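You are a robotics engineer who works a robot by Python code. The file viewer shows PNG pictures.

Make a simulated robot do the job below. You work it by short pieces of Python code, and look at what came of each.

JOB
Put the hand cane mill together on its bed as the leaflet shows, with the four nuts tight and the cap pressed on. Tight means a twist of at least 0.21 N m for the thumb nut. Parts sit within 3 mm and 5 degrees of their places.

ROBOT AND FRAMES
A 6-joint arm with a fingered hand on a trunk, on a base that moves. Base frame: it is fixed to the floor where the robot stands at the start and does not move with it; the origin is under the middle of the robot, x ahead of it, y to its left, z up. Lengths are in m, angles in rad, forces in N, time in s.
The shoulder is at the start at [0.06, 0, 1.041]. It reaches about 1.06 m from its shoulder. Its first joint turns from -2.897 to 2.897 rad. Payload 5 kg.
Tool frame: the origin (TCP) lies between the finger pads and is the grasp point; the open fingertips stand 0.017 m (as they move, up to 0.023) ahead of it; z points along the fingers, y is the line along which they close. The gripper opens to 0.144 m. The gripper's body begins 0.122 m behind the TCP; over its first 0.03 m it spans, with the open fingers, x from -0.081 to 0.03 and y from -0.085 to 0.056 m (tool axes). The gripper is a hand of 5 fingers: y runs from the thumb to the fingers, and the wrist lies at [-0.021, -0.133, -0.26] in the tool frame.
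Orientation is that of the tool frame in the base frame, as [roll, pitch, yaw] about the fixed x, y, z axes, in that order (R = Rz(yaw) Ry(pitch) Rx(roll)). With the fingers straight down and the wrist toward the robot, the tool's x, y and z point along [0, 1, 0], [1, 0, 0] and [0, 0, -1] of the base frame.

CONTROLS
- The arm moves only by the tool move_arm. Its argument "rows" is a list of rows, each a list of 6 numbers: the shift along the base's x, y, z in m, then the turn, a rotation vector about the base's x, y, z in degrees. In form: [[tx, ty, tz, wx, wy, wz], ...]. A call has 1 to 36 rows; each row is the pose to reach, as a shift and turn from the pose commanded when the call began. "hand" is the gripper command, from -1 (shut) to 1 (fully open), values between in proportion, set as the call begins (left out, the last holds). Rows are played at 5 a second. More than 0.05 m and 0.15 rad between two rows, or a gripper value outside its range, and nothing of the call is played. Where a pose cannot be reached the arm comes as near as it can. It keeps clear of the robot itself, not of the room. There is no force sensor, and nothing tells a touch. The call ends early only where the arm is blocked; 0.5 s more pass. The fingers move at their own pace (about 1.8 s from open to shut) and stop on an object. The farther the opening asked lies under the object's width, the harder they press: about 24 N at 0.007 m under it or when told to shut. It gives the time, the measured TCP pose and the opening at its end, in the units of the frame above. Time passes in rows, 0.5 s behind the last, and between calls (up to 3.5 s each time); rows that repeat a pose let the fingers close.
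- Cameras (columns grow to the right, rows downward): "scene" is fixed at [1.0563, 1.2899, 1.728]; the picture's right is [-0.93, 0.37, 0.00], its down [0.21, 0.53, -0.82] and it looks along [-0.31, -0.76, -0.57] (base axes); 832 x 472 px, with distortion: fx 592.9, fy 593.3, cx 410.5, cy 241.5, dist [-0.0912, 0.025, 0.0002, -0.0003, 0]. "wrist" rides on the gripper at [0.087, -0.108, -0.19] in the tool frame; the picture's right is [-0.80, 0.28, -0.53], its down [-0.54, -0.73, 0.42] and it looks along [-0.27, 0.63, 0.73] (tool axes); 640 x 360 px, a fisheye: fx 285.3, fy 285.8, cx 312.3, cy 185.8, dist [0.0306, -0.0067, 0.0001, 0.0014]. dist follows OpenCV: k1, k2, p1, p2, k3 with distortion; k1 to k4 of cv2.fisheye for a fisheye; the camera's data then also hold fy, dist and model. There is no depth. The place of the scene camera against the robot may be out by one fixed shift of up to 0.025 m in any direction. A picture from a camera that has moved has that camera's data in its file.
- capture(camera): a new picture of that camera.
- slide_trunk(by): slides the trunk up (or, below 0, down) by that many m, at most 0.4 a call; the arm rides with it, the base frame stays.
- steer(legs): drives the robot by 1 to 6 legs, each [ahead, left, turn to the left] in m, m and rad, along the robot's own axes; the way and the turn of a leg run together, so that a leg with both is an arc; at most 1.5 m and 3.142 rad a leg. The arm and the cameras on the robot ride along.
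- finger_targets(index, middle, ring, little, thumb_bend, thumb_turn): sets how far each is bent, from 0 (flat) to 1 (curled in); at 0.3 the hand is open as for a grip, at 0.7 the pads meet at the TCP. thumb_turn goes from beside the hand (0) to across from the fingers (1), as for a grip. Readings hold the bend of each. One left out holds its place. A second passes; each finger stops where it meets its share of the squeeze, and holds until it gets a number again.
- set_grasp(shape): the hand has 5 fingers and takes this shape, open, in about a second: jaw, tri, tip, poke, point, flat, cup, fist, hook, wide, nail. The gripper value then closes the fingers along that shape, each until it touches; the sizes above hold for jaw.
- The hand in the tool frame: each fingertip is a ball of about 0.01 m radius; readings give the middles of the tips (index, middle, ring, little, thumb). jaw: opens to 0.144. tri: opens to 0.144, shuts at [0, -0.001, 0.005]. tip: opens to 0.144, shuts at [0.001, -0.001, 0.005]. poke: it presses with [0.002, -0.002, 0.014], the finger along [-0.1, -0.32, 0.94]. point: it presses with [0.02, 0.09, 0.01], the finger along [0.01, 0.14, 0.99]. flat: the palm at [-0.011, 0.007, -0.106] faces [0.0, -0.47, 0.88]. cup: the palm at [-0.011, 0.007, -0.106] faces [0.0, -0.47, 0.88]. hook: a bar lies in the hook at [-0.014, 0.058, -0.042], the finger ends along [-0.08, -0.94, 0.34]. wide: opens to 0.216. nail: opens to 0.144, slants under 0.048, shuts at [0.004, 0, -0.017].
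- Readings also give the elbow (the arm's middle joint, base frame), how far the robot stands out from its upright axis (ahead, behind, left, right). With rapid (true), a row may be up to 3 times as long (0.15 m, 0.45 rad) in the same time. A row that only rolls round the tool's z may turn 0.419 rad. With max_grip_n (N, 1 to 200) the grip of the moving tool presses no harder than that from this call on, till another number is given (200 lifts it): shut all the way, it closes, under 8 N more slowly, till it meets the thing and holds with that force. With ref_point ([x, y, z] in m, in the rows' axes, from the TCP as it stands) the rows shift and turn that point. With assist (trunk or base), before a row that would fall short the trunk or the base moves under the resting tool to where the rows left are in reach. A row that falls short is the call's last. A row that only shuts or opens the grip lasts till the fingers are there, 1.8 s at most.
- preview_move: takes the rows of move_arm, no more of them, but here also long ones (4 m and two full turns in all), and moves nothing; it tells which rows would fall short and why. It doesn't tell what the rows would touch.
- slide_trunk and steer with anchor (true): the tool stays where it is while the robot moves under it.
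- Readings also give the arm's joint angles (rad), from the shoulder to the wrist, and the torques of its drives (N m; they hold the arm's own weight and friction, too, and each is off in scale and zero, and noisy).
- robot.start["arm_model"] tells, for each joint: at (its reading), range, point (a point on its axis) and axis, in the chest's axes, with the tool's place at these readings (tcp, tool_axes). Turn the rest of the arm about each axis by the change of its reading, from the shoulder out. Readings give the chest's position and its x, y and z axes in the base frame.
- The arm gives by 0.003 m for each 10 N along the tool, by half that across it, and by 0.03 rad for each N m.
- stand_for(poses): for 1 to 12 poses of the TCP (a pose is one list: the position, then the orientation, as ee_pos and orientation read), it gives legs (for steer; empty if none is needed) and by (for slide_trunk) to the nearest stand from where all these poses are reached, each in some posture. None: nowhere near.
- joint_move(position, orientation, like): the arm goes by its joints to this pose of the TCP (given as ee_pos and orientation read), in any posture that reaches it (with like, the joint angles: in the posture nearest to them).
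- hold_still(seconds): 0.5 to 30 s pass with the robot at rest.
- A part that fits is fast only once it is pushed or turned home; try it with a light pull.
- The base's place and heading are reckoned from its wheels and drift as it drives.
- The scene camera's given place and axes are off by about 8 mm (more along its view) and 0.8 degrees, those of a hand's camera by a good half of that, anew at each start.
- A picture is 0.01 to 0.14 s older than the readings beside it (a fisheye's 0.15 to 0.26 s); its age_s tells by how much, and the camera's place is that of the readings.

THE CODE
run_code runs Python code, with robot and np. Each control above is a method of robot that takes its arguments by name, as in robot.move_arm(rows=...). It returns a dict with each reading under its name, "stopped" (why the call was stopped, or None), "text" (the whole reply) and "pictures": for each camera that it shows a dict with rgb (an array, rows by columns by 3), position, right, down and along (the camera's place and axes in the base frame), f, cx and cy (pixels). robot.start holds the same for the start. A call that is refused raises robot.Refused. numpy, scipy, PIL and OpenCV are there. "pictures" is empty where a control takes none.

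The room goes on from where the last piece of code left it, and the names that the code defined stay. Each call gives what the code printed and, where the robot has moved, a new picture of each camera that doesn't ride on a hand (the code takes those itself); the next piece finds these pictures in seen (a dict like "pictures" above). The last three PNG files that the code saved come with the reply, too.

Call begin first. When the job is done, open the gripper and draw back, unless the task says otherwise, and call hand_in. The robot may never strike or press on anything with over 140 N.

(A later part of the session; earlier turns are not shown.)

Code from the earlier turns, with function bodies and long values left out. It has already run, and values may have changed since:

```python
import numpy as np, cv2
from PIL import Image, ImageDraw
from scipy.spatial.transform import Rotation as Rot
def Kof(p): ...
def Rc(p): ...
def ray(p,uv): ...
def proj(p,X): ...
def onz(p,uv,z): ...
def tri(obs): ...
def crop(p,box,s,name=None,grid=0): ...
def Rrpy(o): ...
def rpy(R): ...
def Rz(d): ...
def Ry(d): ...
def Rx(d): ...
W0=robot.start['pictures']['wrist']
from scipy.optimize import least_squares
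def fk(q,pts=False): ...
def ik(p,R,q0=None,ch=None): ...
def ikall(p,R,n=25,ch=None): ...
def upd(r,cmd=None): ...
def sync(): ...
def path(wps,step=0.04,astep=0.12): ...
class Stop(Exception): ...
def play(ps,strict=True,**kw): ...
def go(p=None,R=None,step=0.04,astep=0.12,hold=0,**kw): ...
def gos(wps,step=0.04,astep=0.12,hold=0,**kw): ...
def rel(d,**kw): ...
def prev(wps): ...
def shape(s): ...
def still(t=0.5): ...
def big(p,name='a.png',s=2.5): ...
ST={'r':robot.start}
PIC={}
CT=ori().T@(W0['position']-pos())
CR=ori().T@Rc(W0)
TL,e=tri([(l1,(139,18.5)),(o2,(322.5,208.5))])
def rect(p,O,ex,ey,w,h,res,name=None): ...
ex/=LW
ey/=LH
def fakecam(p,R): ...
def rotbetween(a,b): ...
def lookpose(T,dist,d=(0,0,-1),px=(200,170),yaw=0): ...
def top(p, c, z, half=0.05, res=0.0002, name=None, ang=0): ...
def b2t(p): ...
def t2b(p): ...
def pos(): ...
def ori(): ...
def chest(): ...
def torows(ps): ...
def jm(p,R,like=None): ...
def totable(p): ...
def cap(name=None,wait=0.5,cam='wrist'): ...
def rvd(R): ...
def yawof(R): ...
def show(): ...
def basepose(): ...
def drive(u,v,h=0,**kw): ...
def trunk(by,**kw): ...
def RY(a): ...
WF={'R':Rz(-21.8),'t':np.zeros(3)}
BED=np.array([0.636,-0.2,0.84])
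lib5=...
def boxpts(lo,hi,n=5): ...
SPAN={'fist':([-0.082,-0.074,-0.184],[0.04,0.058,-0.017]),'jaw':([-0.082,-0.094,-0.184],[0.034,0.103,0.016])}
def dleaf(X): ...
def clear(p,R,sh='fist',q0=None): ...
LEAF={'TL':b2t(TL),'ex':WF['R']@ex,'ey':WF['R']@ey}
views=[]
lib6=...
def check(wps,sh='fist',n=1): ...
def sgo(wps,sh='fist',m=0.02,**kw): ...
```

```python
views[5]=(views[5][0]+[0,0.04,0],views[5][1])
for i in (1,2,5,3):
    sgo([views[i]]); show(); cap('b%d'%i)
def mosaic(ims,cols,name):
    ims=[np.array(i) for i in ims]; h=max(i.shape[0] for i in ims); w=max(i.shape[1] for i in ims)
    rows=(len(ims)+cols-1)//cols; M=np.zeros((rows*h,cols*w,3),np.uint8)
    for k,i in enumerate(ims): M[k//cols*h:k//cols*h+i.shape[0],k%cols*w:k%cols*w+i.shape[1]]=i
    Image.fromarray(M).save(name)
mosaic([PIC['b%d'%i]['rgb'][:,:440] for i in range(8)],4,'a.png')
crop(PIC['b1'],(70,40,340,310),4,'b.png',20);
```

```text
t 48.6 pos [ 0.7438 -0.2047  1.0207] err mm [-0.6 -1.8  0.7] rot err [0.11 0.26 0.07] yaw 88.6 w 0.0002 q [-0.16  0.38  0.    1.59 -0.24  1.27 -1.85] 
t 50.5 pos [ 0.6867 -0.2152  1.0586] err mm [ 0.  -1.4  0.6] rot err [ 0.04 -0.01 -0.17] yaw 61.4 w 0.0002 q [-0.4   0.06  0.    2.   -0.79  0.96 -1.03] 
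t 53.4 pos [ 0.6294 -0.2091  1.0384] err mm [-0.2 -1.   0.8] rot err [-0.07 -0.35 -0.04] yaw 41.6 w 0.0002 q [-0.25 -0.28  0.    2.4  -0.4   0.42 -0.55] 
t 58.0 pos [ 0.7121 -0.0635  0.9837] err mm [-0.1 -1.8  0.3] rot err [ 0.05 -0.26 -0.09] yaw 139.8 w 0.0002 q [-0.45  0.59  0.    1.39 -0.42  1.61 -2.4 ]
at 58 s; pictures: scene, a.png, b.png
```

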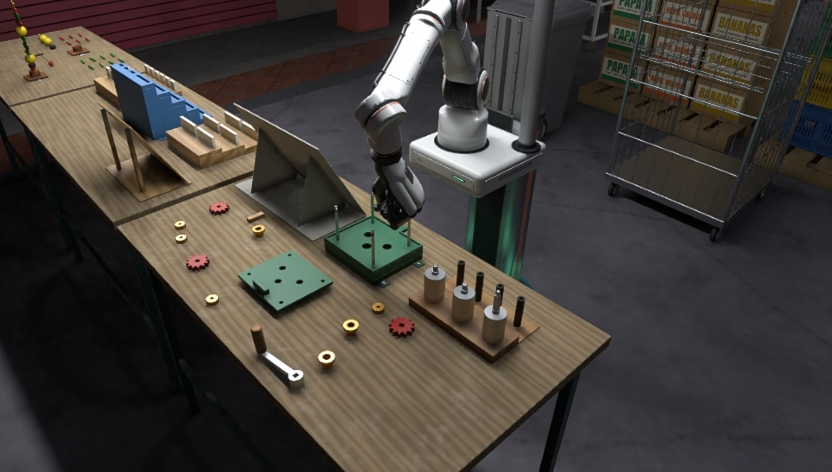

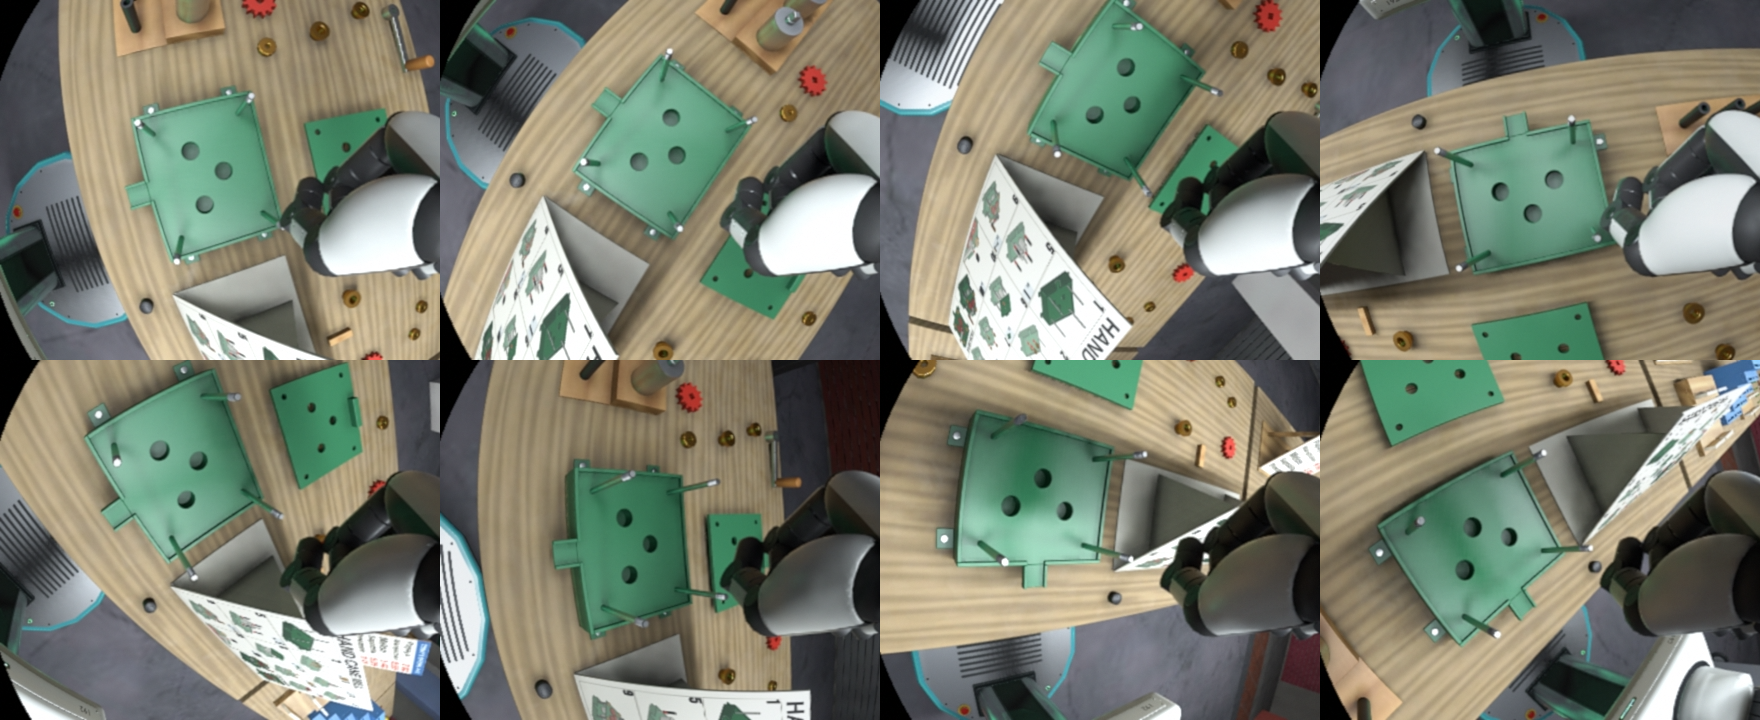

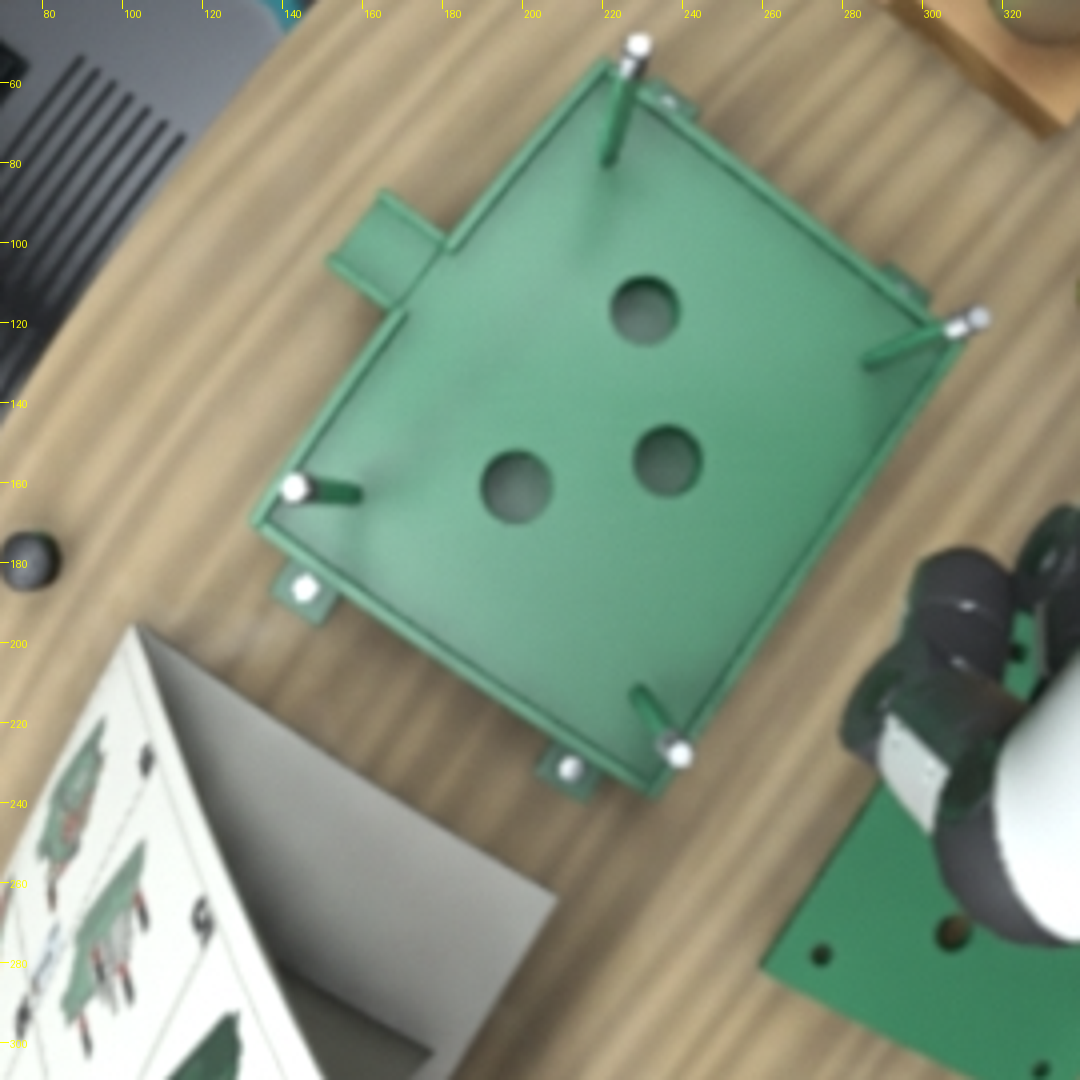

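```python
V2=[('r0',(0.62,0.13,0.88),0.36,(0,0,-1),(200,170),90),('r1',(0.62,0.13,0.88),0.36,(0.6,0,-1),(200,170),40),('r2',(0.62,0.13,0.88),0.38,(0.1,-0.7,-1),(200,150),-10),
    ('s0',(0.83,0.03,0.81),0.30,(0.15,0,-1),(200,170),0),('s1',(0.95,0.02,0.81),0.33,(0.7,0,-1),(200,150),20),('s2',(0.85,0.0,0.81),0.33,(0.1,-0.8,-1),(200,150),-20),
    ('p0',(0.88,-0.24,0.81),0.35,(0.1,-0.2,-1),(200,170),10),('p1',(0.9,-0.45,0.81),0.40,(0.3,-0.8,-1),(200,150),-20)]
for n,T,dist,d,px,yaw in V2:
    p,R=lookpose(T,dist,d,px,yaw); print(n,p,{k:float(v) for k,v in clear(p,R).items()})
```

```text
r0 [0.7283 0.1271 1.03  ] {'hand': 0.385, 'wrist': 0.45, 'cam': 0.446, 'arm': 0.382, 'lowz': 1.012, 'ik': 0.0}
r1 [0.5922 0.0382 1.0382] {'hand': 0.285, 'wrist': 0.382, 'cam': 0.489, 'arm': 0.389, 'lowz': 1.036, 'ik': 0.0}
r2 [0.5487 0.1434 1.0777] {'hand': 0.396, 'wrist': 0.547, 'cam': 0.644, 'arm': 0.462, 'lowz': 1.055, 'ik': 0.0}
s0 [ 0.813  -0.0783  0.8985] {'hand': 0.192, 'wrist': 0.216, 'cam': 0.322, 'arm': 0.209, 'lowz': 0.889, 'ik': 0.0}
s1 [ 0.8914 -0.0962  0.9215] {'hand': 0.207, 'wrist': 0.216, 'cam': 0.304, 'arm': 0.204, 'lowz': 0.926, 'ik': 0.0}
s2 [0.7651 0.0039 0.9588] {'hand': 0.252, 'wrist': 0.388, 'cam': 0.5, 'arm': 0.315, 'lowz': 0.944, 'ik': 0.0}
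p0 [ 0.8747 -0.3184  0.9686] {'hand': 0.135, 'wrist': 0.174, 'cam': 0.193, 'arm': 0.172, 'lowz': 0.947, 'ik': 0.0}
p1 [ 0.7788 -0.4105  0.9984] {'hand': 0.003, 'wrist': 0.08, 'cam': 0.132, 'arm': 0.085, 'lowz': 0.991, 'ik': 0.0}
at 58 s; pictures: none, as the robot has not moved
```

```python
V2[-1]=('p1',(0.92,-0.5,0.81),0.55,(0.3,-0.55,-1),(200,150),-20)
for n,T,dist,d,px,yaw in V2:
    p,R=lookpose(T,dist,d,px,yaw)
    zz=max(1.04,p[2],ST['p'][2])
    a=ST['p'].copy(); a[2]=zz; b=p.copy(); b[2]=zz
    if n=='p1': a[2]=b[2]=max(zz,1.14)
    sgo([(a,None),(b,R),(p,R)]); show(); cap(n)
mosaic([crop(PIC[n],(40,0,400,360),2) for n in ('r0','r1','r2','s0')],2,'a.png')
mosaic([crop(PIC[n],(40,0,400,360),2) for n in ('s1','s2','p0','p1')],2,'b.png')
```

```text
t 60.9 pos [0.7297 0.1243 1.031 ] err mm [ 1.4 -2.8  1. ] rot err [ 0.17 -0.02 -0.15] yaw 88.3 w 0.0002 q [-0.66  0.74  0.    1.   -0.39  1.5  -1.39] 
t 64.1 pos [0.5917 0.0355 1.0374] err mm [-0.5 -2.7 -0.8] rot err [ 0.19 -0.03 -0.13] yaw 27.1 w 0.0002 q [-0.88  0.02  0.    2.1  -1.04  0.85  0.59] 
t 67.5 pos [0.5491 0.1415 1.0766] err mm [ 0.4 -1.9 -1.1] rot err [-0.21  0.01  0.11] yaw -35.6 w 0.0002 q [-1.    0.81  0.    0.91 -1.6   2.64  0.16] 
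t 71.5 pos [ 0.8123 -0.0811  0.8981] err mm [-0.8 -2.8 -0.4] rot err [-0.23  0.37  0.07] yaw -1.9 w 0.0002 q [-0.32  0.71  0.    1.39 -0.48  0.98  0.17] 
t 75.0 pos [ 0.8911 -0.098   0.9213] err mm [-0.3 -1.8 -0.2] rot err [-0.2   0.11  0.17] yaw 10.0 w 0.0002 q [-0.34  0.63  0.    1.56 -0.96  0.5   0.62] 
t 79.0 pos [0.7636 0.0028 0.9591] err mm [-1.6 -1.1  0.3] rot err [-0.23  0.02 -0.09] yaw -44.2 w 0.0002 q [-0.66  1.13  0.    0.64 -1.52  2.29  0.33] 
t 83.4 pos [ 0.8754 -0.3206  0.9691] err mm [ 0.7 -2.2  0.5] rot err [-0.2   0.03  0.2 ] yaw -1.0 w 0.0002 q [-0.03  0.78  0.    1.11 -0.66  1.24 -0.34] 
t 86.8 pos [ 0.7613 -0.4303  1.1298] err mm [-0.7 -1.4 -0.7] rot err [-0.21  0.1   0.09] yaw -35.9 w 0.0002 q [ 0.04  0.27  0.    1.55 -1.06  1.31  0.32]
at 87 s; pictures: scene, a.png, b.png
```

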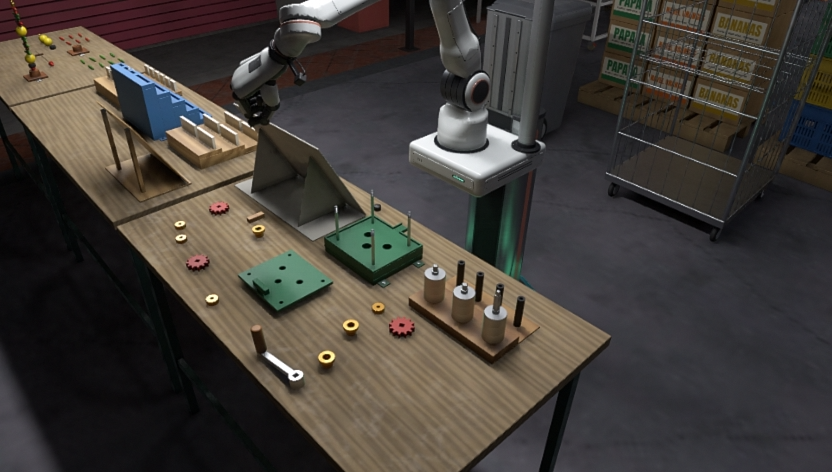

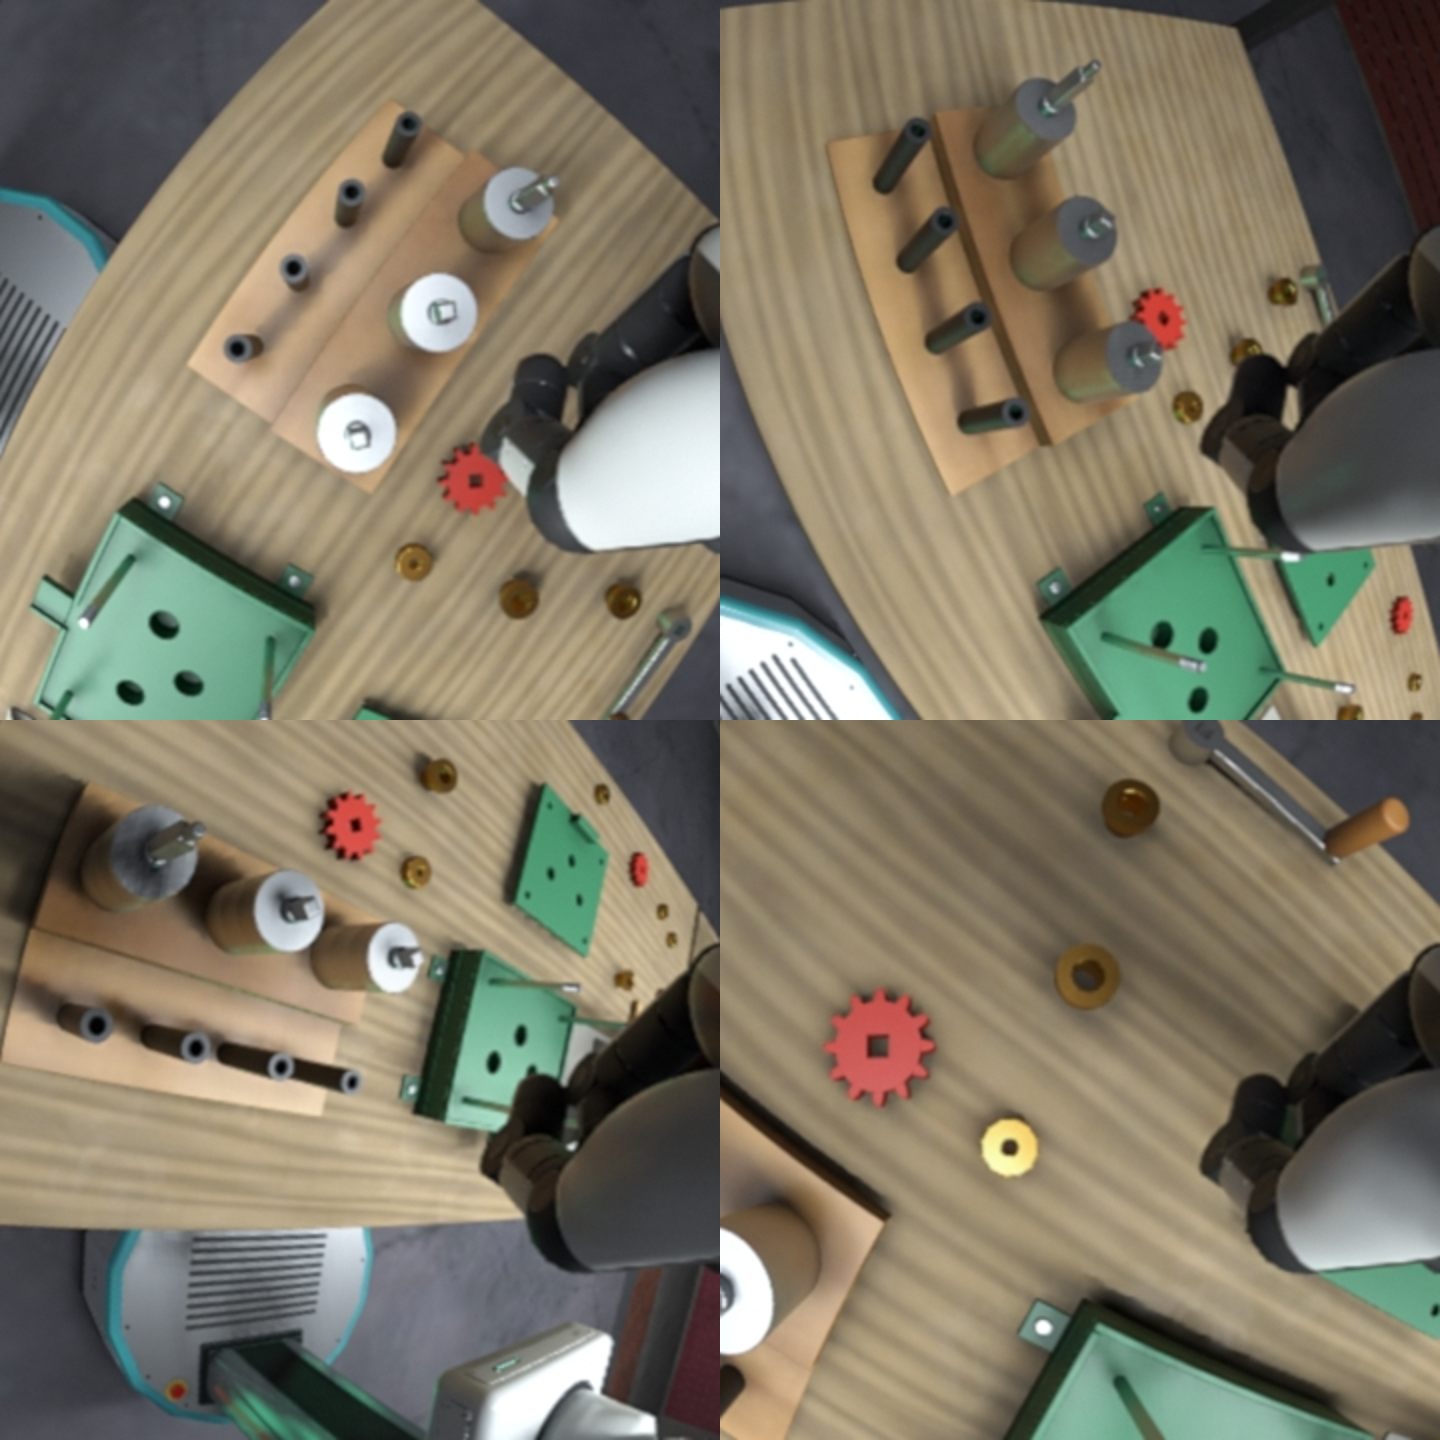

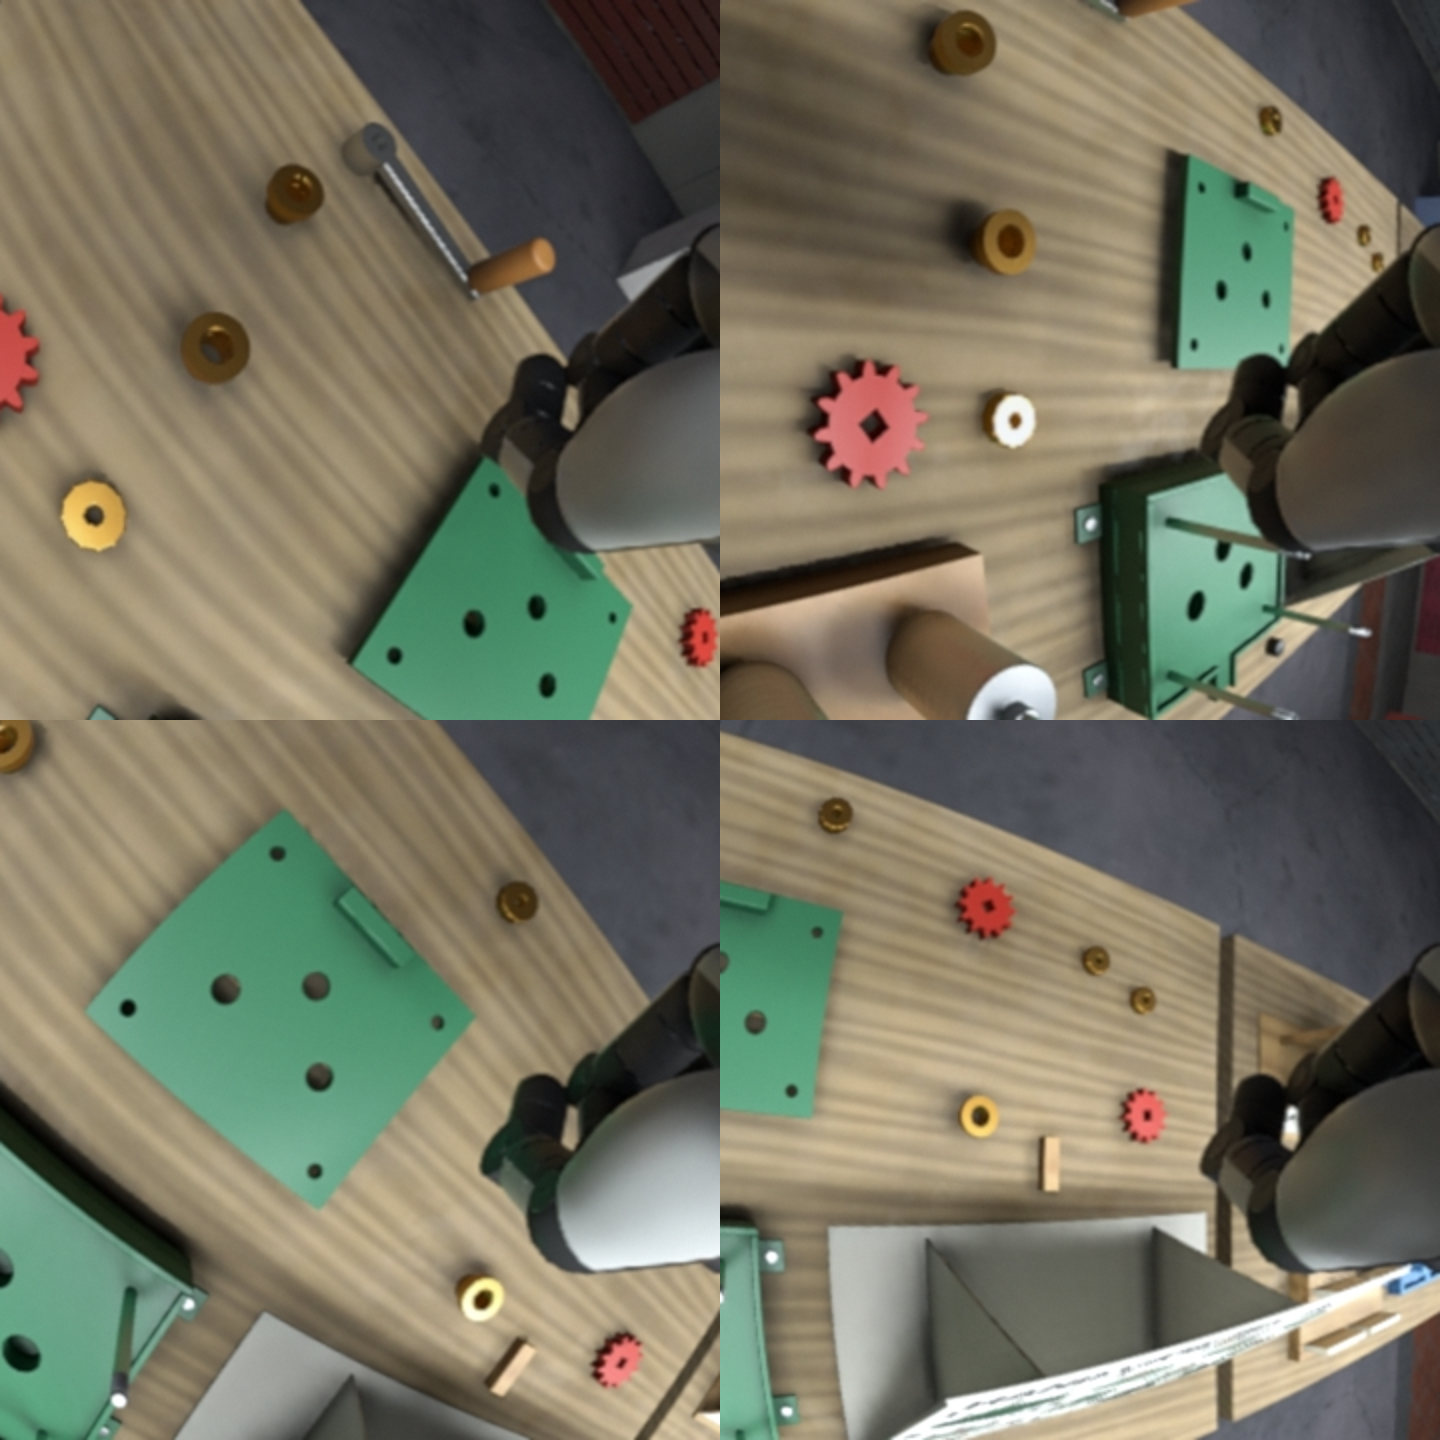

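```python
lib7=r'''
from scipy.ndimage import map_coordinates, gaussian_filter, gaussian_filter1d
def fim(p):
    if '_f' not in p: p['_f']=gaussian_filter(p['rgb'].astype(float),(0.5,0.5,0))
    return p['_f']
def samp(p,uv):
    f=fim(p); return np.stack([map_coordinates(f[...,c],[uv[...,1],uv[...,0]],order=1,mode='nearest') for c in range(3)],-1)
def findedges(p,uv,n,rng=3.,w=None):
    # w: colour weights (signed gradient outward) or None for any
    s=np.arange(-rng-1,rng+1.01,0.2)
    v=samp(p,uv[:,None,:]+s[None,:,None]*n[:,None,:])
    g=gaussian_filter1d(v,2.5,axis=1,order=1)/0.2
    g=np.linalg.norm(g,axis=2) if w is None else g@np.array(w,float)
    sc=g*np.exp(-0.5*(s/(1.5*rng))**2); sc[:,:5]=-1e9; sc[:,-5:]=-1e9
    i=sc.argmax(1); k=np.arange(len(i))
    for _ in range(3):
        i=np.clip(i+(g[k,i+1]>g[k,i])*1-(g[k,i-1]>g[k,i])*1,2,len(s)-3)
    a,b,c=g[k,i-1],g[k,i],g[k,i+1]; den=a-2*b+c
    off=np.where(den<-1e-9,0.5*(a-c)/np.minimum(den,-1e-9),0).clip(-1,1)
    d=s[i]+off*0.2; st=np.where(np.abs(d)<rng-0.05,b,0)
    return uv+d[:,None]*n,st
def circ(c,r,n=48,a0=0,a1=360):
    a=np.radians(np.linspace(a0,a1,n,endpoint=False)); N=np.c_[np.cos(a),np.sin(a),0*a]
    return np.array(c)+r*N,N
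def imgnormal(p,P,N,T):
    uv=proj(p,P); t=proj(p,P+1e-4*T)-uv; n=np.c_[t[:,1],-t[:,0]]; n/=np.linalg.norm(n,axis=1)[:,None]+1e-12
    sg=np.sign(((proj(p,P+1e-4*N)-uv)*n).sum(1)); return uv,n*sg[:,None]
def fitcirc(p,c,r,w=None,rng=(4,2.5,1.8),fixr=False,mask=None,minst=4):
    c=np.array(c,float)
    for g in rng:
        P,N=circ(c,r); uv,n=imgnormal(p,P,N,np.cross([0,0,1],N))
        e,st=findedges(p,uv,n,g,w)
        ok=st>max(minst,0.25*np.percentile(st,70))
        if mask is not None: ok&=mask(P,N,uv)
        if ok.sum()<10: return c,r,9,0
        def f(x):
            Q=np.array([x[0],x[1],c[2]])*[1e-3,1e-3,1]+(r if fixr else x[2]*1e-3)*N[ok]
            return ((proj(p,Q)-e[ok])*n[ok]).sum(1)
        s=least_squares(f,[c[0]*1e3,c[1]*1e3,r*1e3],loss='cauchy',f_scale=0.35)
        c[:2]=s.x[:2]*1e-3
        if not fixr: r=s.x[2]*1e-3
    return c,r,float(np.median(np.abs(s.fun))),float((np.abs(s.fun)<0.7).sum()/48)
def overlay(p,curves,box,s,name=None,grid=20):
    I=crop(p,box,s,None,grid); d=ImageDraw.Draw(I); cols=[(255,0,255),(0,255,255),(255,255,0),(255,128,0),(0,255,0),(80,120,255)]
    for k,C in enumerate(curves):
        uv=(proj(p,np.atleast_2d(C))-box[:2]+0.5)*s
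        for x,y in uv: d.ellipse([x-1,y-1,x+1,y+1],fill=cols[k%6])
    if name: I.save(name)
    return I
def around(p,X,h=40):
    u,v=proj(p,np.array(X,float)).round().astype(int); return (u-h,v-h,u+h,v+h)
'''
exec(lib7); open('lib7.py','w').write(lib7)
P=PIC
man={'hL':[('b1',(230.5,117)),('b4',(159,90)),('b6',(131,145)),('b5',(184,157))],
'hC':[('b1',(236,154.5)),('b4',(198,100)),('b6',(163,118)),('b5',(210,183))],
'hR':[('b1',(198,161)),('b4',(186,139)),('b6',(184,151)),('b5',(189,214))],
'sFL':[('b1',(229,50.5)),('b4',(117,101)),('b6',(124,202)),('b5',(192,114))],
'sBL':[('b1',(314,118.5)),('b4',(238,37)),('b5',(276,123))],
'sFR':[('b1',(143,161)),('b4',(194,216)),('b6',(250,200)),('b5',(204,265))],
'sBR':[('b1',(239,228)),('b4',(281,156)),('b6',(263,95))],
'pL':[('p0',(153,134.5)),('s1',(277,311)),('s2',(290.5,145))],
'pC':[('p0',(198,133)),('s1',(308,303)),('s2',(303,126))],
'pR':[('p0',(199.5,178.5)),('s1',(313.5,342.5)),('s2',(313,149.5))],
'pFL':[('p0',(104,144)),('s1',(237,327.5)),('s2',(277,172))],
'pBL':[('p0',(178.5,66.5)),('s1',(287,245)),('s2',(281,94))],
'pBR':[('p0',(258.5,151)),('s1',(346,309)),('s2',(323,113))],
'pFR':[('p0',(197,225.5)),('p1',(75.5,185.5)),('s2',(321,174))],
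'gC':[('s0',(119,163)),('s2',(117,212.5)),('r2',(217.5,52.5)),('r0',(277.5,240))],
'n4':[('s0',(184.5,213.5)),('s2',(187.5,210)),('s1',(87,257.5)),('r0',(246.5,282))],
'bu2':[('s0',(223.5,128)),('s2',(184,120)),('s1',(147.5,173.5))],
'bu3':[('s0',(245,43.5)),('s2',(163,21)),('s1',(188,96))],
'sl1':[('r0',(243,62)),('r1',(138.5,65.5)),('r2',(88.5,152.5))],
'sl2':[('r0',(215.5,96)),('r1',(152,109.5)),('r2',(138.5,163.5))],
'sl3':[('r0',(186.5,134)),('r1',(168.5,157.5)),('r2',(180,173))],
'sl4':[('r0',(158.5,174)),('r1',(187.5,205.5)),('r2',(215.5,181))],
'ro1':[('r0',(299.5,102)),('r1',(202.5,55)),('r2',(116,66))],
'ro2':[('r0',(259.5,156)),('r1',(224,115)),('r2',(184.5,95))],
'ro3':[('r0',(218,216)),('r1',(247.5,178)),('r2',(237.5,118.5))],
}
F={}
for k,o in man.items():
    X,e=tri([(P[n],np.array(uv)) for n,uv in o]); F[k]=X; print(k,X,np.array(e).tolist())
```

```text
hL [ 0.6303 -0.121   0.8415] [[0.5, -0.3], [-0.1, 0.5], [-1.6, 0.6], [0.8, 1.5]]
hC [ 0.6668 -0.1576  0.8426] [[0.8, -0.4], [-0.3, 0.8], [-1.4, 0.1], [0.7, 1.4]]
hR [ 0.6299 -0.1943  0.8414] [[0.8, -0.4], [-0.5, 0.5], [-0.8, -0.1], [0.6, 1.3]]
sFL [ 0.5865 -0.0874  0.9422] [[-0.0, -0.2], [-0.9, 1.1], [-1.0, -1.0], [0.6, 0.5]]
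sBL [ 0.7054 -0.088   0.9392] [[-0.5, 0.9], [-2.1, -0.7], [1.4, 0.0]]
sFR [ 0.5857 -0.2294  0.9408] [[-0.5, -0.1], [-0.9, 1.2], [-1.0, -1.3], [1.0, 0.1]]
sBR [ 0.7038 -0.2299  0.9417] [[0.1, -0.2], [-0.8, 0.7], [0.2, -1.1]]
pL [ 0.8717 -0.174   0.8195] [[-0.8, -0.7], [0.5, 2.3], [-0.4, -1.3]]
pC [ 0.9085 -0.2111  0.8195] [[-0.7, -0.7], [0.4, 2.0], [-0.3, -1.1]]
pR [ 0.8712 -0.2481  0.8201] [[-0.6, -0.5], [0.7, 1.5], [-0.4, -0.8]]
pFL [ 0.8274 -0.1399  0.8191] [[-0.8, -0.7], [0.8, 2.2], [-0.6, -1.1]]
pBL [ 0.9458 -0.1397  0.8209] [[-0.8, -0.7], [0.6, 1.9], [-0.3, -1.1]]
pBR [ 0.9454 -0.2819  0.8212] [[-0.5, -0.4], [0.6, 1.0], [-0.4, -0.5]]
pFR [ 0.826  -0.2849  0.8194] [[0.8, 1.6], [-0.9, -1.0], [-0.4, 0.2]]
gC [0.7841 0.0999 0.8127] [[-2.2, 0.8], [-1.8, 0.3], [-0.6, -0.7], [-0.6, 2.8]]
n4 [0.7813 0.0158 0.8093] [[-0.6, 0.4], [-2.1, -0.6], [-2.8, 1.2], [0.5, 2.7]]
bu2 [0.8746 0.0311 0.8226] [[0.3, -0.4], [0.3, -0.3], [-0.7, 0.5]]
bu3 [0.9714 0.0721 0.8215] [[0.4, -0.7], [0.5, -0.4], [-1.2, 0.7]]
sl1 [0.5828 0.2682 0.8852] [[-0.6, 0.6], [-0.0, -0.8], [-0.2, -0.1]]
sl2 [0.5831 0.2103 0.8868] [[-0.9, 0.3], [0.6, -0.5], [-0.6, -0.1]]
sl3 [0.5829 0.152  0.8856] [[-0.8, 0.2], [0.1, -0.5], [-0.3, -0.3]]
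sl4 [0.5825 0.0937 0.8859] [[-0.8, 0.3], [0.1, -0.5], [-0.3, -0.3]]
ro1 [0.6718 0.2688 0.8956] [[-1.4, 0.5], [0.1, -0.9], [-0.0, -1.0]]
ro2 [0.6709 0.1806 0.8983] [[-1.0, 0.7], [-0.2, -0.9], [-0.1, -0.4]]
ro3 [0.67   0.0933 0.8998] [[-0.6, 0.7], [0.2, -0.7], [-0.5, 0.1]]
at 87 s; pictures: none, as the robot has not moved
```

```python
names=['b%d'%i for i in range(8)]+['r0','r1','r2','s0','s1','s2','p0','p1']
RAD={'hL':.0105,'hC':.0105,'hR':.0105,'pL':.0075,'pC':.0075,'pR':.0075,'pFL':.004,'pBL':.004,'pBR':.004,'pFR':.004,'sl1':.004,'sl2':.004,'sl3':.004,'sl4':.004}
def fistmask(uv):
    poly=np.array([(272,222),(290,170),(320,160),(385,105),(640,100),(640,360),(440,360),(400,285),(300,285)],np.int32)
    return cv2.pointPolygonTest(poly,(float(uv[0]),float(uv[1])),False)>=0
def collect(F,cams):
    obs=[]
    for n in names:
        p=cams[n]
        for k,r in RAD.items():
            uv=proj(p,F[k]); d=np.linalg.norm(F[k]-p['position'])
            rp=r/d*285
            if not(8<uv[0]<420 and rp+2<uv[1]<358-rp) or fistmask(uv) or rp<2 or np.hypot(uv[0]-312,uv[1]-186)>300: continue
            c,rr,res,fr=fitcirc(p,F[k],r,(0,1,0),rng=(min(4,rp),2,1.5))
            if res<0.25 and fr>0.75 and abs(rr-r)<0.0013: obs.append((n,k,proj(p,c),rr,res))
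    return obs
obs=collect(F,PIC)
for n in names: print(n,[(k,round(rr*1e3,1)) for nn,k,uv,rr,res in obs if nn==n])
```

```text
b0 [('pFL', np.float64(4.3))]
b1 [('pBR', np.float64(4.0)), ('pFR', np.float64(4.1))]
b2 [('pFL', np.float64(3.8))]
b3 [('pL', np.float64(8.0))]
b4 [('pL', np.float64(7.7)), ('pC', np.float64(7.5)), ('pR', np.float64(7.7)), ('pFL', np.float64(3.8)), ('pBL', np.float64(4.0)), ('pBR', np.float64(4.1)), ('pFR', np.float64(3.9))]
b5 [('hL', np.float64(11.8)), ('hC', np.float64(11.7)), ('hR', np.float64(11.8)), ('pFL', np.float64(4.1))]
b6 [('hR', np.float64(11.8)), ('pFR', np.float64(3.8))]
b7 [('pL', np.float64(8.2)), ('pR', np.float64(8.0)), ('pFL', np.float64(4.4)), ('pFR', np.float64(4.0))]
r0 [('hL', np.float64(11.6)), ('hC', np.float64(11.4)), ('hR', np.float64(11.4)), ('sl1', np.float64(4.4)), ('sl2', np.float64(4.2)), ('sl3', np.float64(4.4)), ('sl4', np.float64(4.3))]
r1 [('hL', np.float64(11.0)), ('hC', np.float64(11.0)), ('pR', np.float64(6.8)), ('sl1', np.float64(4.2)), ('sl2', np.float64(4.3)), ('sl3', np.float64(4.1)), ('sl4', np.float64(4.2))]
r2 [('hL', np.float64(10.7)), ('hC', np.float64(10.6)), ('pL', np.float64(7.1)), ('pC', np.float64(7.6)), ('pR', np.float64(7.4)), ('sl1', np.float64(4.4)), ('sl2', np.float64(4.3)), ('sl3', np.float64(4.1)), ('sl4', np.float64(3.9))]
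s0 [('pFR', np.float64(3.9))]
s1 [('pL', np.float64(7.9)), ('pC', np.float64(7.8)), ('pR', np.float64(7.8)), ('pFL', np.float64(4.3)), ('pBR', np.float64(3.8))]
s2 [('hL', np.float64(10.9)), ('hR', np.float64(10.6)), ('pL', np.float64(7.3)), ('pC', np.float64(7.3)), ('pR', np.float64(7.3)), ('pFL', np.float64(4.1)), ('pBL', np.float64(4.0)), ('pBR', np.float64(5.2))]
p0 [('pL', np.float64(8.3)), ('pC', np.float64(8.4)), ('pR', np.float64(8.2)), ('pFL', np.float64(4.3)), ('pBL', np.float64(4.3)), ('pBR', np.float64(4.4)), ('pFR', np.float64(4.4))]
p1 [('pC', np.float64(8.3)), ('pR', np.float64(8.4)), ('pBR', np.float64(4.3)), ('pFR', np.float64(4.3))]
at 87 s; pictures: none, as the robot has not moved
```

```python
RAD.update(hL=.012,hC=.012,hR=.012,pL=.008,pC=.008,pR=.008,pFL=.0042,pBL=.0042,pBR=.0042,pFR=.0042,sl1=.0042,sl2=.0042,sl3=.0042,sl4=.0042)
obs=collect(F,PIC); print(len(obs))
mobs=[(n,k,np.array(uv),0,0) for k,o in man.items() if k not in RAD and not k.startswith('ro') for n,uv in o]
# how the given camera pose relates to the readings
A=np.array([np.r_[PIC[n]['tR'].T@(PIC[n]['position']-PIC[n]['tp'])*1e3,rvd(PIC[n]['tR'].T@Rc(PIC[n])@CR.T)] for n in names]); print(A.mean(0),A.std(0))
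def camfrom(tp,tR,mt,mR,base=W0):
    f={k:v for k,v in base.items()}; f['position']=tp+tR@mt; f['right'],f['down'],f['along']=(tR@mR).T; return f
u_,s_,v_=np.linalg.svd(CR); CRo=u_@v_
def BA(obs,mode,sp=0.5,sr=0.15,intr=False):
    ks=sorted(set(o[1] for o in obs)); N=len(names)
    def tool(n):
        p=PIC[n]
        return (p['tp'],p['tR']) if mode=='read' else (p['cp'],p['cR'])
    by={n:[(ks.index(o[1]),o[2],0.25 if o[3] else 0.7) for o in obs if o[0]==n] for n in names}
    def unpack(x):
        mt=CT+x[:3]*1e-3; mR=Rot.from_rotvec(np.radians(x[3:6])).as_matrix()@CRo
        D=x[9:9+6*N].reshape(N,6); X=x[9+6*N:].reshape(-1,3)*1e-3; cams={}
        for i,n in enumerate(names):
            tp,tR=tool(n); c=camfrom(tp+D[i,:3]*1e-3,Rot.from_rotvec(np.radians(D[i,3:])).as_matrix()@tR,mt,mR,PIC[n])
            c['f']=W0['f']+x[6]; c['fy']=W0['fy']+x[6]; c['cx']=W0['cx']+x[7]; c['cy']=W0['cy']+x[8]; cams[n]=c
        return mt,mR,D,X,cams
    def f(x):
        mt,mR,D,X,cams=unpack(x); r=[]
        for n in names:
            if by[n]:
                uv=proj(cams[n],X[[b[0] for b in by[n]]]); r.append(((uv-np.array([b[1] for b in by[n]]))/np.array([b[2] for b in by[n]])[:,None]).ravel())
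        return np.concatenate(r+[(D[:,:3]/sp).ravel(),(D[:,3:]/sr).ravel(),x[6:9]/(3 if intr else 0.001)])
    x0=np.r_[np.zeros(9+6*N),np.array([F[k] for k in ks]).ravel()*1e3]
    s=least_squares(f,x0,loss='soft_l1',f_scale=1.5,max_nfev=30)
    mt,mR,D,X,cams=unpack(s.x); sd=np.sqrt(np.diag(np.linalg.inv(s.jac.T@s.jac)))
    print(mode,'cost',round(s.cost,1),'mount',mt,s.x[3:9].round(2),'sd',sd[:9].round(2),'D sd',D.std(0).round(2),'px',np.median(np.abs(s.fun[:-6*N-3])).round(2))
    return mt,mR,D,dict(zip(ks,X)),cams
r1=BA(obs+mobs,'read'); r2=BA(obs+mobs,'cmd'); r3=BA(obs+mobs,'read',intr=True)
```

```text
89
[  88.0118 -107.8882 -189.5028   -0.0842   -0.1148   -0.0422] [0.7726 0.7131 0.635  0.092  0.0801 0.0837]
read cost 33.4 mount [ 0.0891 -0.11   -0.1939] [ 0.3  -0.19  0.22 -0.    0.    0.  ] sd [0.59 0.64 0.75 0.09 0.08 0.08 0.   0.   0.  ] D sd [0.42 0.34 0.25 0.08 0.05 0.04] px 0.2
cmd cost 32.8 mount [ 0.089  -0.1109 -0.1949] [ 0.23 -0.24  0.22 -0.    0.   -0.  ] sd [0.58 0.65 0.75 0.09 0.08 0.08 0.   0.   0.  ] D sd [0.31 0.26 0.14 0.06 0.12 0.07] px 0.19
read cost 32.5 mount [ 0.0888 -0.1102 -0.194 ] [ 0.4  -0.41  0.4   0.11  1.07  1.41] sd [0.68 0.96 1.28 0.26 0.2  0.16 0.82 1.52 1.34] D sd [0.4  0.33 0.23 0.07 0.05 0.04] px 0.2
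at 87 s; pictures: none, as the robot has not moved
```

```python
MT,MR=r1[0],r1[1]
for k,v in r1[3].items(): print(k,v,r2[3][k])
sgo([(np.array([0.76,-0.2,1.15]),RY(0)),(np.array([0.8,0.1,1.05]),RY(0))])
HAND={}; ims=[]
for sh in ('tri','tip','nail','jaw'):
    shape(sh)
    for h in (1,0,-0.3,-0.55,-0.75,-1):
        r=go(hand=h,hold=4)
        HAND[sh,h]=(r['width'],np.array(r['fingertips']),r['bend'])
        print(sh,h,r['width'],r['bend'],(np.array(r['fingertips'])*1000).round(1).tolist())
        if h in(-0.3,-0.55) and sh!='jaw':
            p=cap('hand_%s%d'%(sh,-h*100)); ims.append(crop(p,(200,100,480,360),2))
mosaic([ims[i] for i in (0,2,4,1,3,5)],3,'a.png')
```

```text
bu2 [0.8743 0.0312 0.8206] [0.8748 0.0337 0.8218]
bu3 [0.9728 0.0726 0.8196] [0.9733 0.0751 0.8213]
gC [0.784  0.0998 0.8127] [0.7844 0.1024 0.8138]
hC [ 0.6668 -0.159   0.8391] [ 0.6668 -0.157   0.8397]
hL [ 0.6296 -0.1213  0.8391] [ 0.6296 -0.1192  0.8397]
hR [ 0.6291 -0.1962  0.839 ] [ 0.6291 -0.1942  0.8396]
n4 [0.7797 0.0153 0.8112] [0.7801 0.0179 0.8121]
pBL [ 0.9444 -0.1396  0.8212] [ 0.9448 -0.1372  0.8216]
pBR [ 0.9434 -0.2832  0.8215] [ 0.9438 -0.2812  0.8217]
pC [ 0.9062 -0.2111  0.821 ] [ 0.9065 -0.2089  0.8215]
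pFL [ 0.8247 -0.1386  0.8209] [ 0.8248 -0.1362  0.8215]
pFR [ 0.8235 -0.2821  0.8217] [ 0.8236 -0.28    0.8223]
pL [ 0.869  -0.1734  0.8209] [ 0.8692 -0.1711  0.8215]
pR [ 0.8683 -0.2481  0.8213] [ 0.8686 -0.246   0.8216]
sBL [ 0.7055 -0.0882  0.9405] [ 0.7059 -0.0862  0.9408]
sBR [ 0.7037 -0.2315  0.9411] [ 0.7039 -0.2297  0.9414]
sFL [ 0.5854 -0.0862  0.9422] [ 0.5854 -0.0843  0.9428]
sFR [ 0.5836 -0.2306  0.9411] [ 0.5837 -0.2289  0.9416]
sl1 [0.5831 0.2707 0.8819] [0.5828 0.2735 0.8825]
sl2 [0.5827 0.2109 0.8819] [0.5823 0.2135 0.8827]
sl3 [0.5823 0.1511 0.8816] [0.5819 0.1536 0.8826]
sl4 [0.5819 0.0911 0.8816] [0.5815 0.0935 0.8827]
tri 1 0.1376 [0.31, 0.3, 0.95, 0.96, 0.33, 0.97] [[11.2, 79.1, 4.9], [-13.0, 82.5, 6.8], [-35.7, -10.3, -78.0], [-52.2, -11.8, -87.5], [0.7, -83.1, 3.4]]
tri 0 0.0712 [0.5, 0.5, 0.95, 0.96, 0.5, 1.0] [[12.1, 45.6, 6.7], [-13.2, 45.7, 4.8], [-35.7, -10.3, -78.0], [-52.2, -11.8, -87.5], [-0.3, -46.9, 2.9]]
tri -0.3 0.05 [0.56, 0.56, 0.95, 0.96, 0.57, 1.0] [[12.1, 35.4, 5.0], [-12.7, 35.4, 4.7], [-35.1, -9.7, -78.8], [-50.9, -12.1, -88.0], [0.4, -36.8, 5.0]]
tri -0.55 0.0325 [0.61, 0.61, 0.95, 0.96, 0.61, 1.0] [[11.6, 26.3, 6.3], [-12.5, 25.7, 6.2], [-35.4, -10.7, -77.6], [-51.7, -10.5, -87.9], [0.0, -27.6, 3.9]]
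tri -0.75 0.0168 [0.65, 0.65, 0.95, 0.96, 0.65, 1.0] [[11.9, 18.7, 5.4], [-13.0, 18.5, 6.0], [-35.3, -10.1, -79.8], [-51.7, -10.5, -87.9], [-0.1, -19.7, 3.5]]
tri -1 0.0 [0.71, 0.71, 1.0, 1.0, 0.71, 1.0] [[12.0, 4.5, 5.2], [-13.0, 3.5, 5.0], [-36.3, -9.0, -91.2], [-51.9, -7.4, -98.6], [-0.3, -4.5, 3.1]]
tip 1 0.1345 [0.31, 0.93, 0.95, 0.96, 0.34, 0.97] [[0.1, 79.3, 4.5], [-13.0, -6.8, -67.0], [-35.2, -9.7, -79.2], [-50.8, -12.1, -87.6], [-0.9, -81.7, 3.3]]
tip 0 0.0707 [0.5, 0.93, 0.95, 0.96, 0.51, 1.0] [[-0.6, 45.7, 5.8], [-13.0, -6.8, -67.0], [-35.1, -10.5, -78.3], [-51.9, -11.8, -86.2], [1.0, -48.5, 4.0]]
tip -0.3 0.0512 [0.56, 0.93, 0.95, 0.96, 0.56, 1.0] [[0.3, 34.4, 6.9], [-12.1, -4.6, -67.5], [-35.1, -10.5, -78.3], [-51.8, -12.8, -88.2], [-0.1, -36.3, 4.1]]
tip -0.55 0.0331 [0.61, 0.93, 0.95, 0.96, 0.61, 1.0] [[0.0, 25.6, 5.5], [-12.1, -4.6, -67.5], [-34.8, -10.6, -80.0], [-52.1, -12.2, -86.6], [0.0, -27.5, 3.9]]
tip -0.75 0.0196 [0.65, 0.93, 0.95, 0.96, 0.65, 1.0] [[1.9, 17.8, 5.5], [-12.1, -4.6, -67.5], [-34.8, -10.6, -80.0], [-51.3, -11.7, -88.0], [-0.6, -21.1, 3.8]]
tip -1 0.0001 [0.7, 1.0, 1.0, 1.0, 0.7, 1.0] [[3.3, 5.8, 5.5], [-12.4, -5.1, -81.7], [-34.4, -8.4, -91.8], [-52.3, -8.6, -98.9], [-0.1, -7.7, 3.6]]
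nail 1 0.1392 [0.3, 0.93, 0.95, 0.96, 0.32, 0.97] [[0.1, 81.0, 3.8], [-13.0, -6.5, -66.8], [-35.8, -9.9, -79.1], [-49.8, -12.3, -87.5], [1.3, -83.0, 3.0]]
nail 0 0.0718 [0.5, 0.93, 0.95, 0.96, 0.5, 1.0] [[0.4, 45.8, 6.7], [-13.0, -6.5, -66.8], [-35.6, -10.0, -77.4], [-52.1, -12.3, -87.0], [0.0, -48.4, 4.4]]
nail -0.3 0.0502 [0.65, 0.93, 0.95, 0.96, 0.47, 1.0] [[1.1, 34.9, -14.3], [-13.1, -4.8, -67.1], [-35.6, -10.0, -77.4], [-51.3, -11.7, -86.8], [1.4, -36.9, -15.9]]
nail -0.55 0.0314 [0.71, 0.93, 0.95, 0.96, 0.48, 1.0] [[2.9, 27.0, -16.1], [-13.1, -4.8, -67.1], [-35.6, -10.0, -77.4], [-51.6, -11.8, -86.9], [2.6, -27.1, -18.2]]
nail -0.75 0.0192 [0.73, 0.93, 0.95, 0.96, 0.5, 1.0] [[3.9, 20.4, -15.2], [-12.3, -5.0, -66.8], [-35.6, -10.0, -77.4], [-51.1, -12.2, -87.7], [2.8, -20.2, -18.1]]
nail -1 0.0 [0.76, 0.99, 1.0, 1.0, 0.58, 1.0] [[5.0, 5.9, -15.9], [-11.8, -5.3, -80.2], [-35.3, -9.3, -89.4], [-51.3, -9.0, -97.5], [2.6, -8.9, -19.2]]
jaw 1 0.1431 [0.3, 0.3, 0.3, 0.31, 0.3, 0.97] [[8.8, 79.5, 5.1], [-15.1, 81.3, 6.4], [-39.4, 83.3, -0.1], [-60.0, 80.5, -25.8], [0.0, -82.8, 3.4]]
jaw 0 0.0721 [0.5, 0.5, 0.5, 0.5, 0.5, 1.0] [[9.6, 45.9, 5.0], [-15.8, 45.0, 5.5], [-38.9, 46.6, 0.1], [-60.0, 49.9, -16.6], [0.0, -47.0, 4.1]]
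jaw -0.3 0.0511 [0.56, 0.56, 0.56, 0.56, 0.56, 1.0] [[9.2, 35.0, 5.1], [-16.4, 35.5, 5.0], [-39.4, 35.9, 1.2], [-60.4, 39.6, -17.2], [0.8, -35.6, 4.1]]
jaw -0.55 0.0312 [0.61, 0.61, 0.61, 0.61, 0.61, 1.0] [[8.3, 25.5, 5.6], [-15.9, 27.3, 5.9], [-38.3, 26.8, 0.4], [-61.2, 29.8, -16.7], [0.3, -27.6, 4.7]]
jaw -0.75 0.0188 [0.65, 0.65, 0.65, 0.65, 0.65, 1.0] [[7.6, 19.7, 5.2], [-16.1, 18.9, 5.1], [-38.8, 20.0, 0.9], [-60.0, 22.7, -17.1], [0.1, -19.5, 3.6]]
jaw -1 0.0004 [0.7, 0.71, 0.7, 0.71, 0.7, 1.0] [[8.5, 9.2, 6.0], [-14.9, 3.5, 5.2], [-38.9, 7.4, 0.6], [-61.5, 10.1, -16.8], [0.9, -3.9, 3.2]]
at 145 s; pictures: scene, a.png
```

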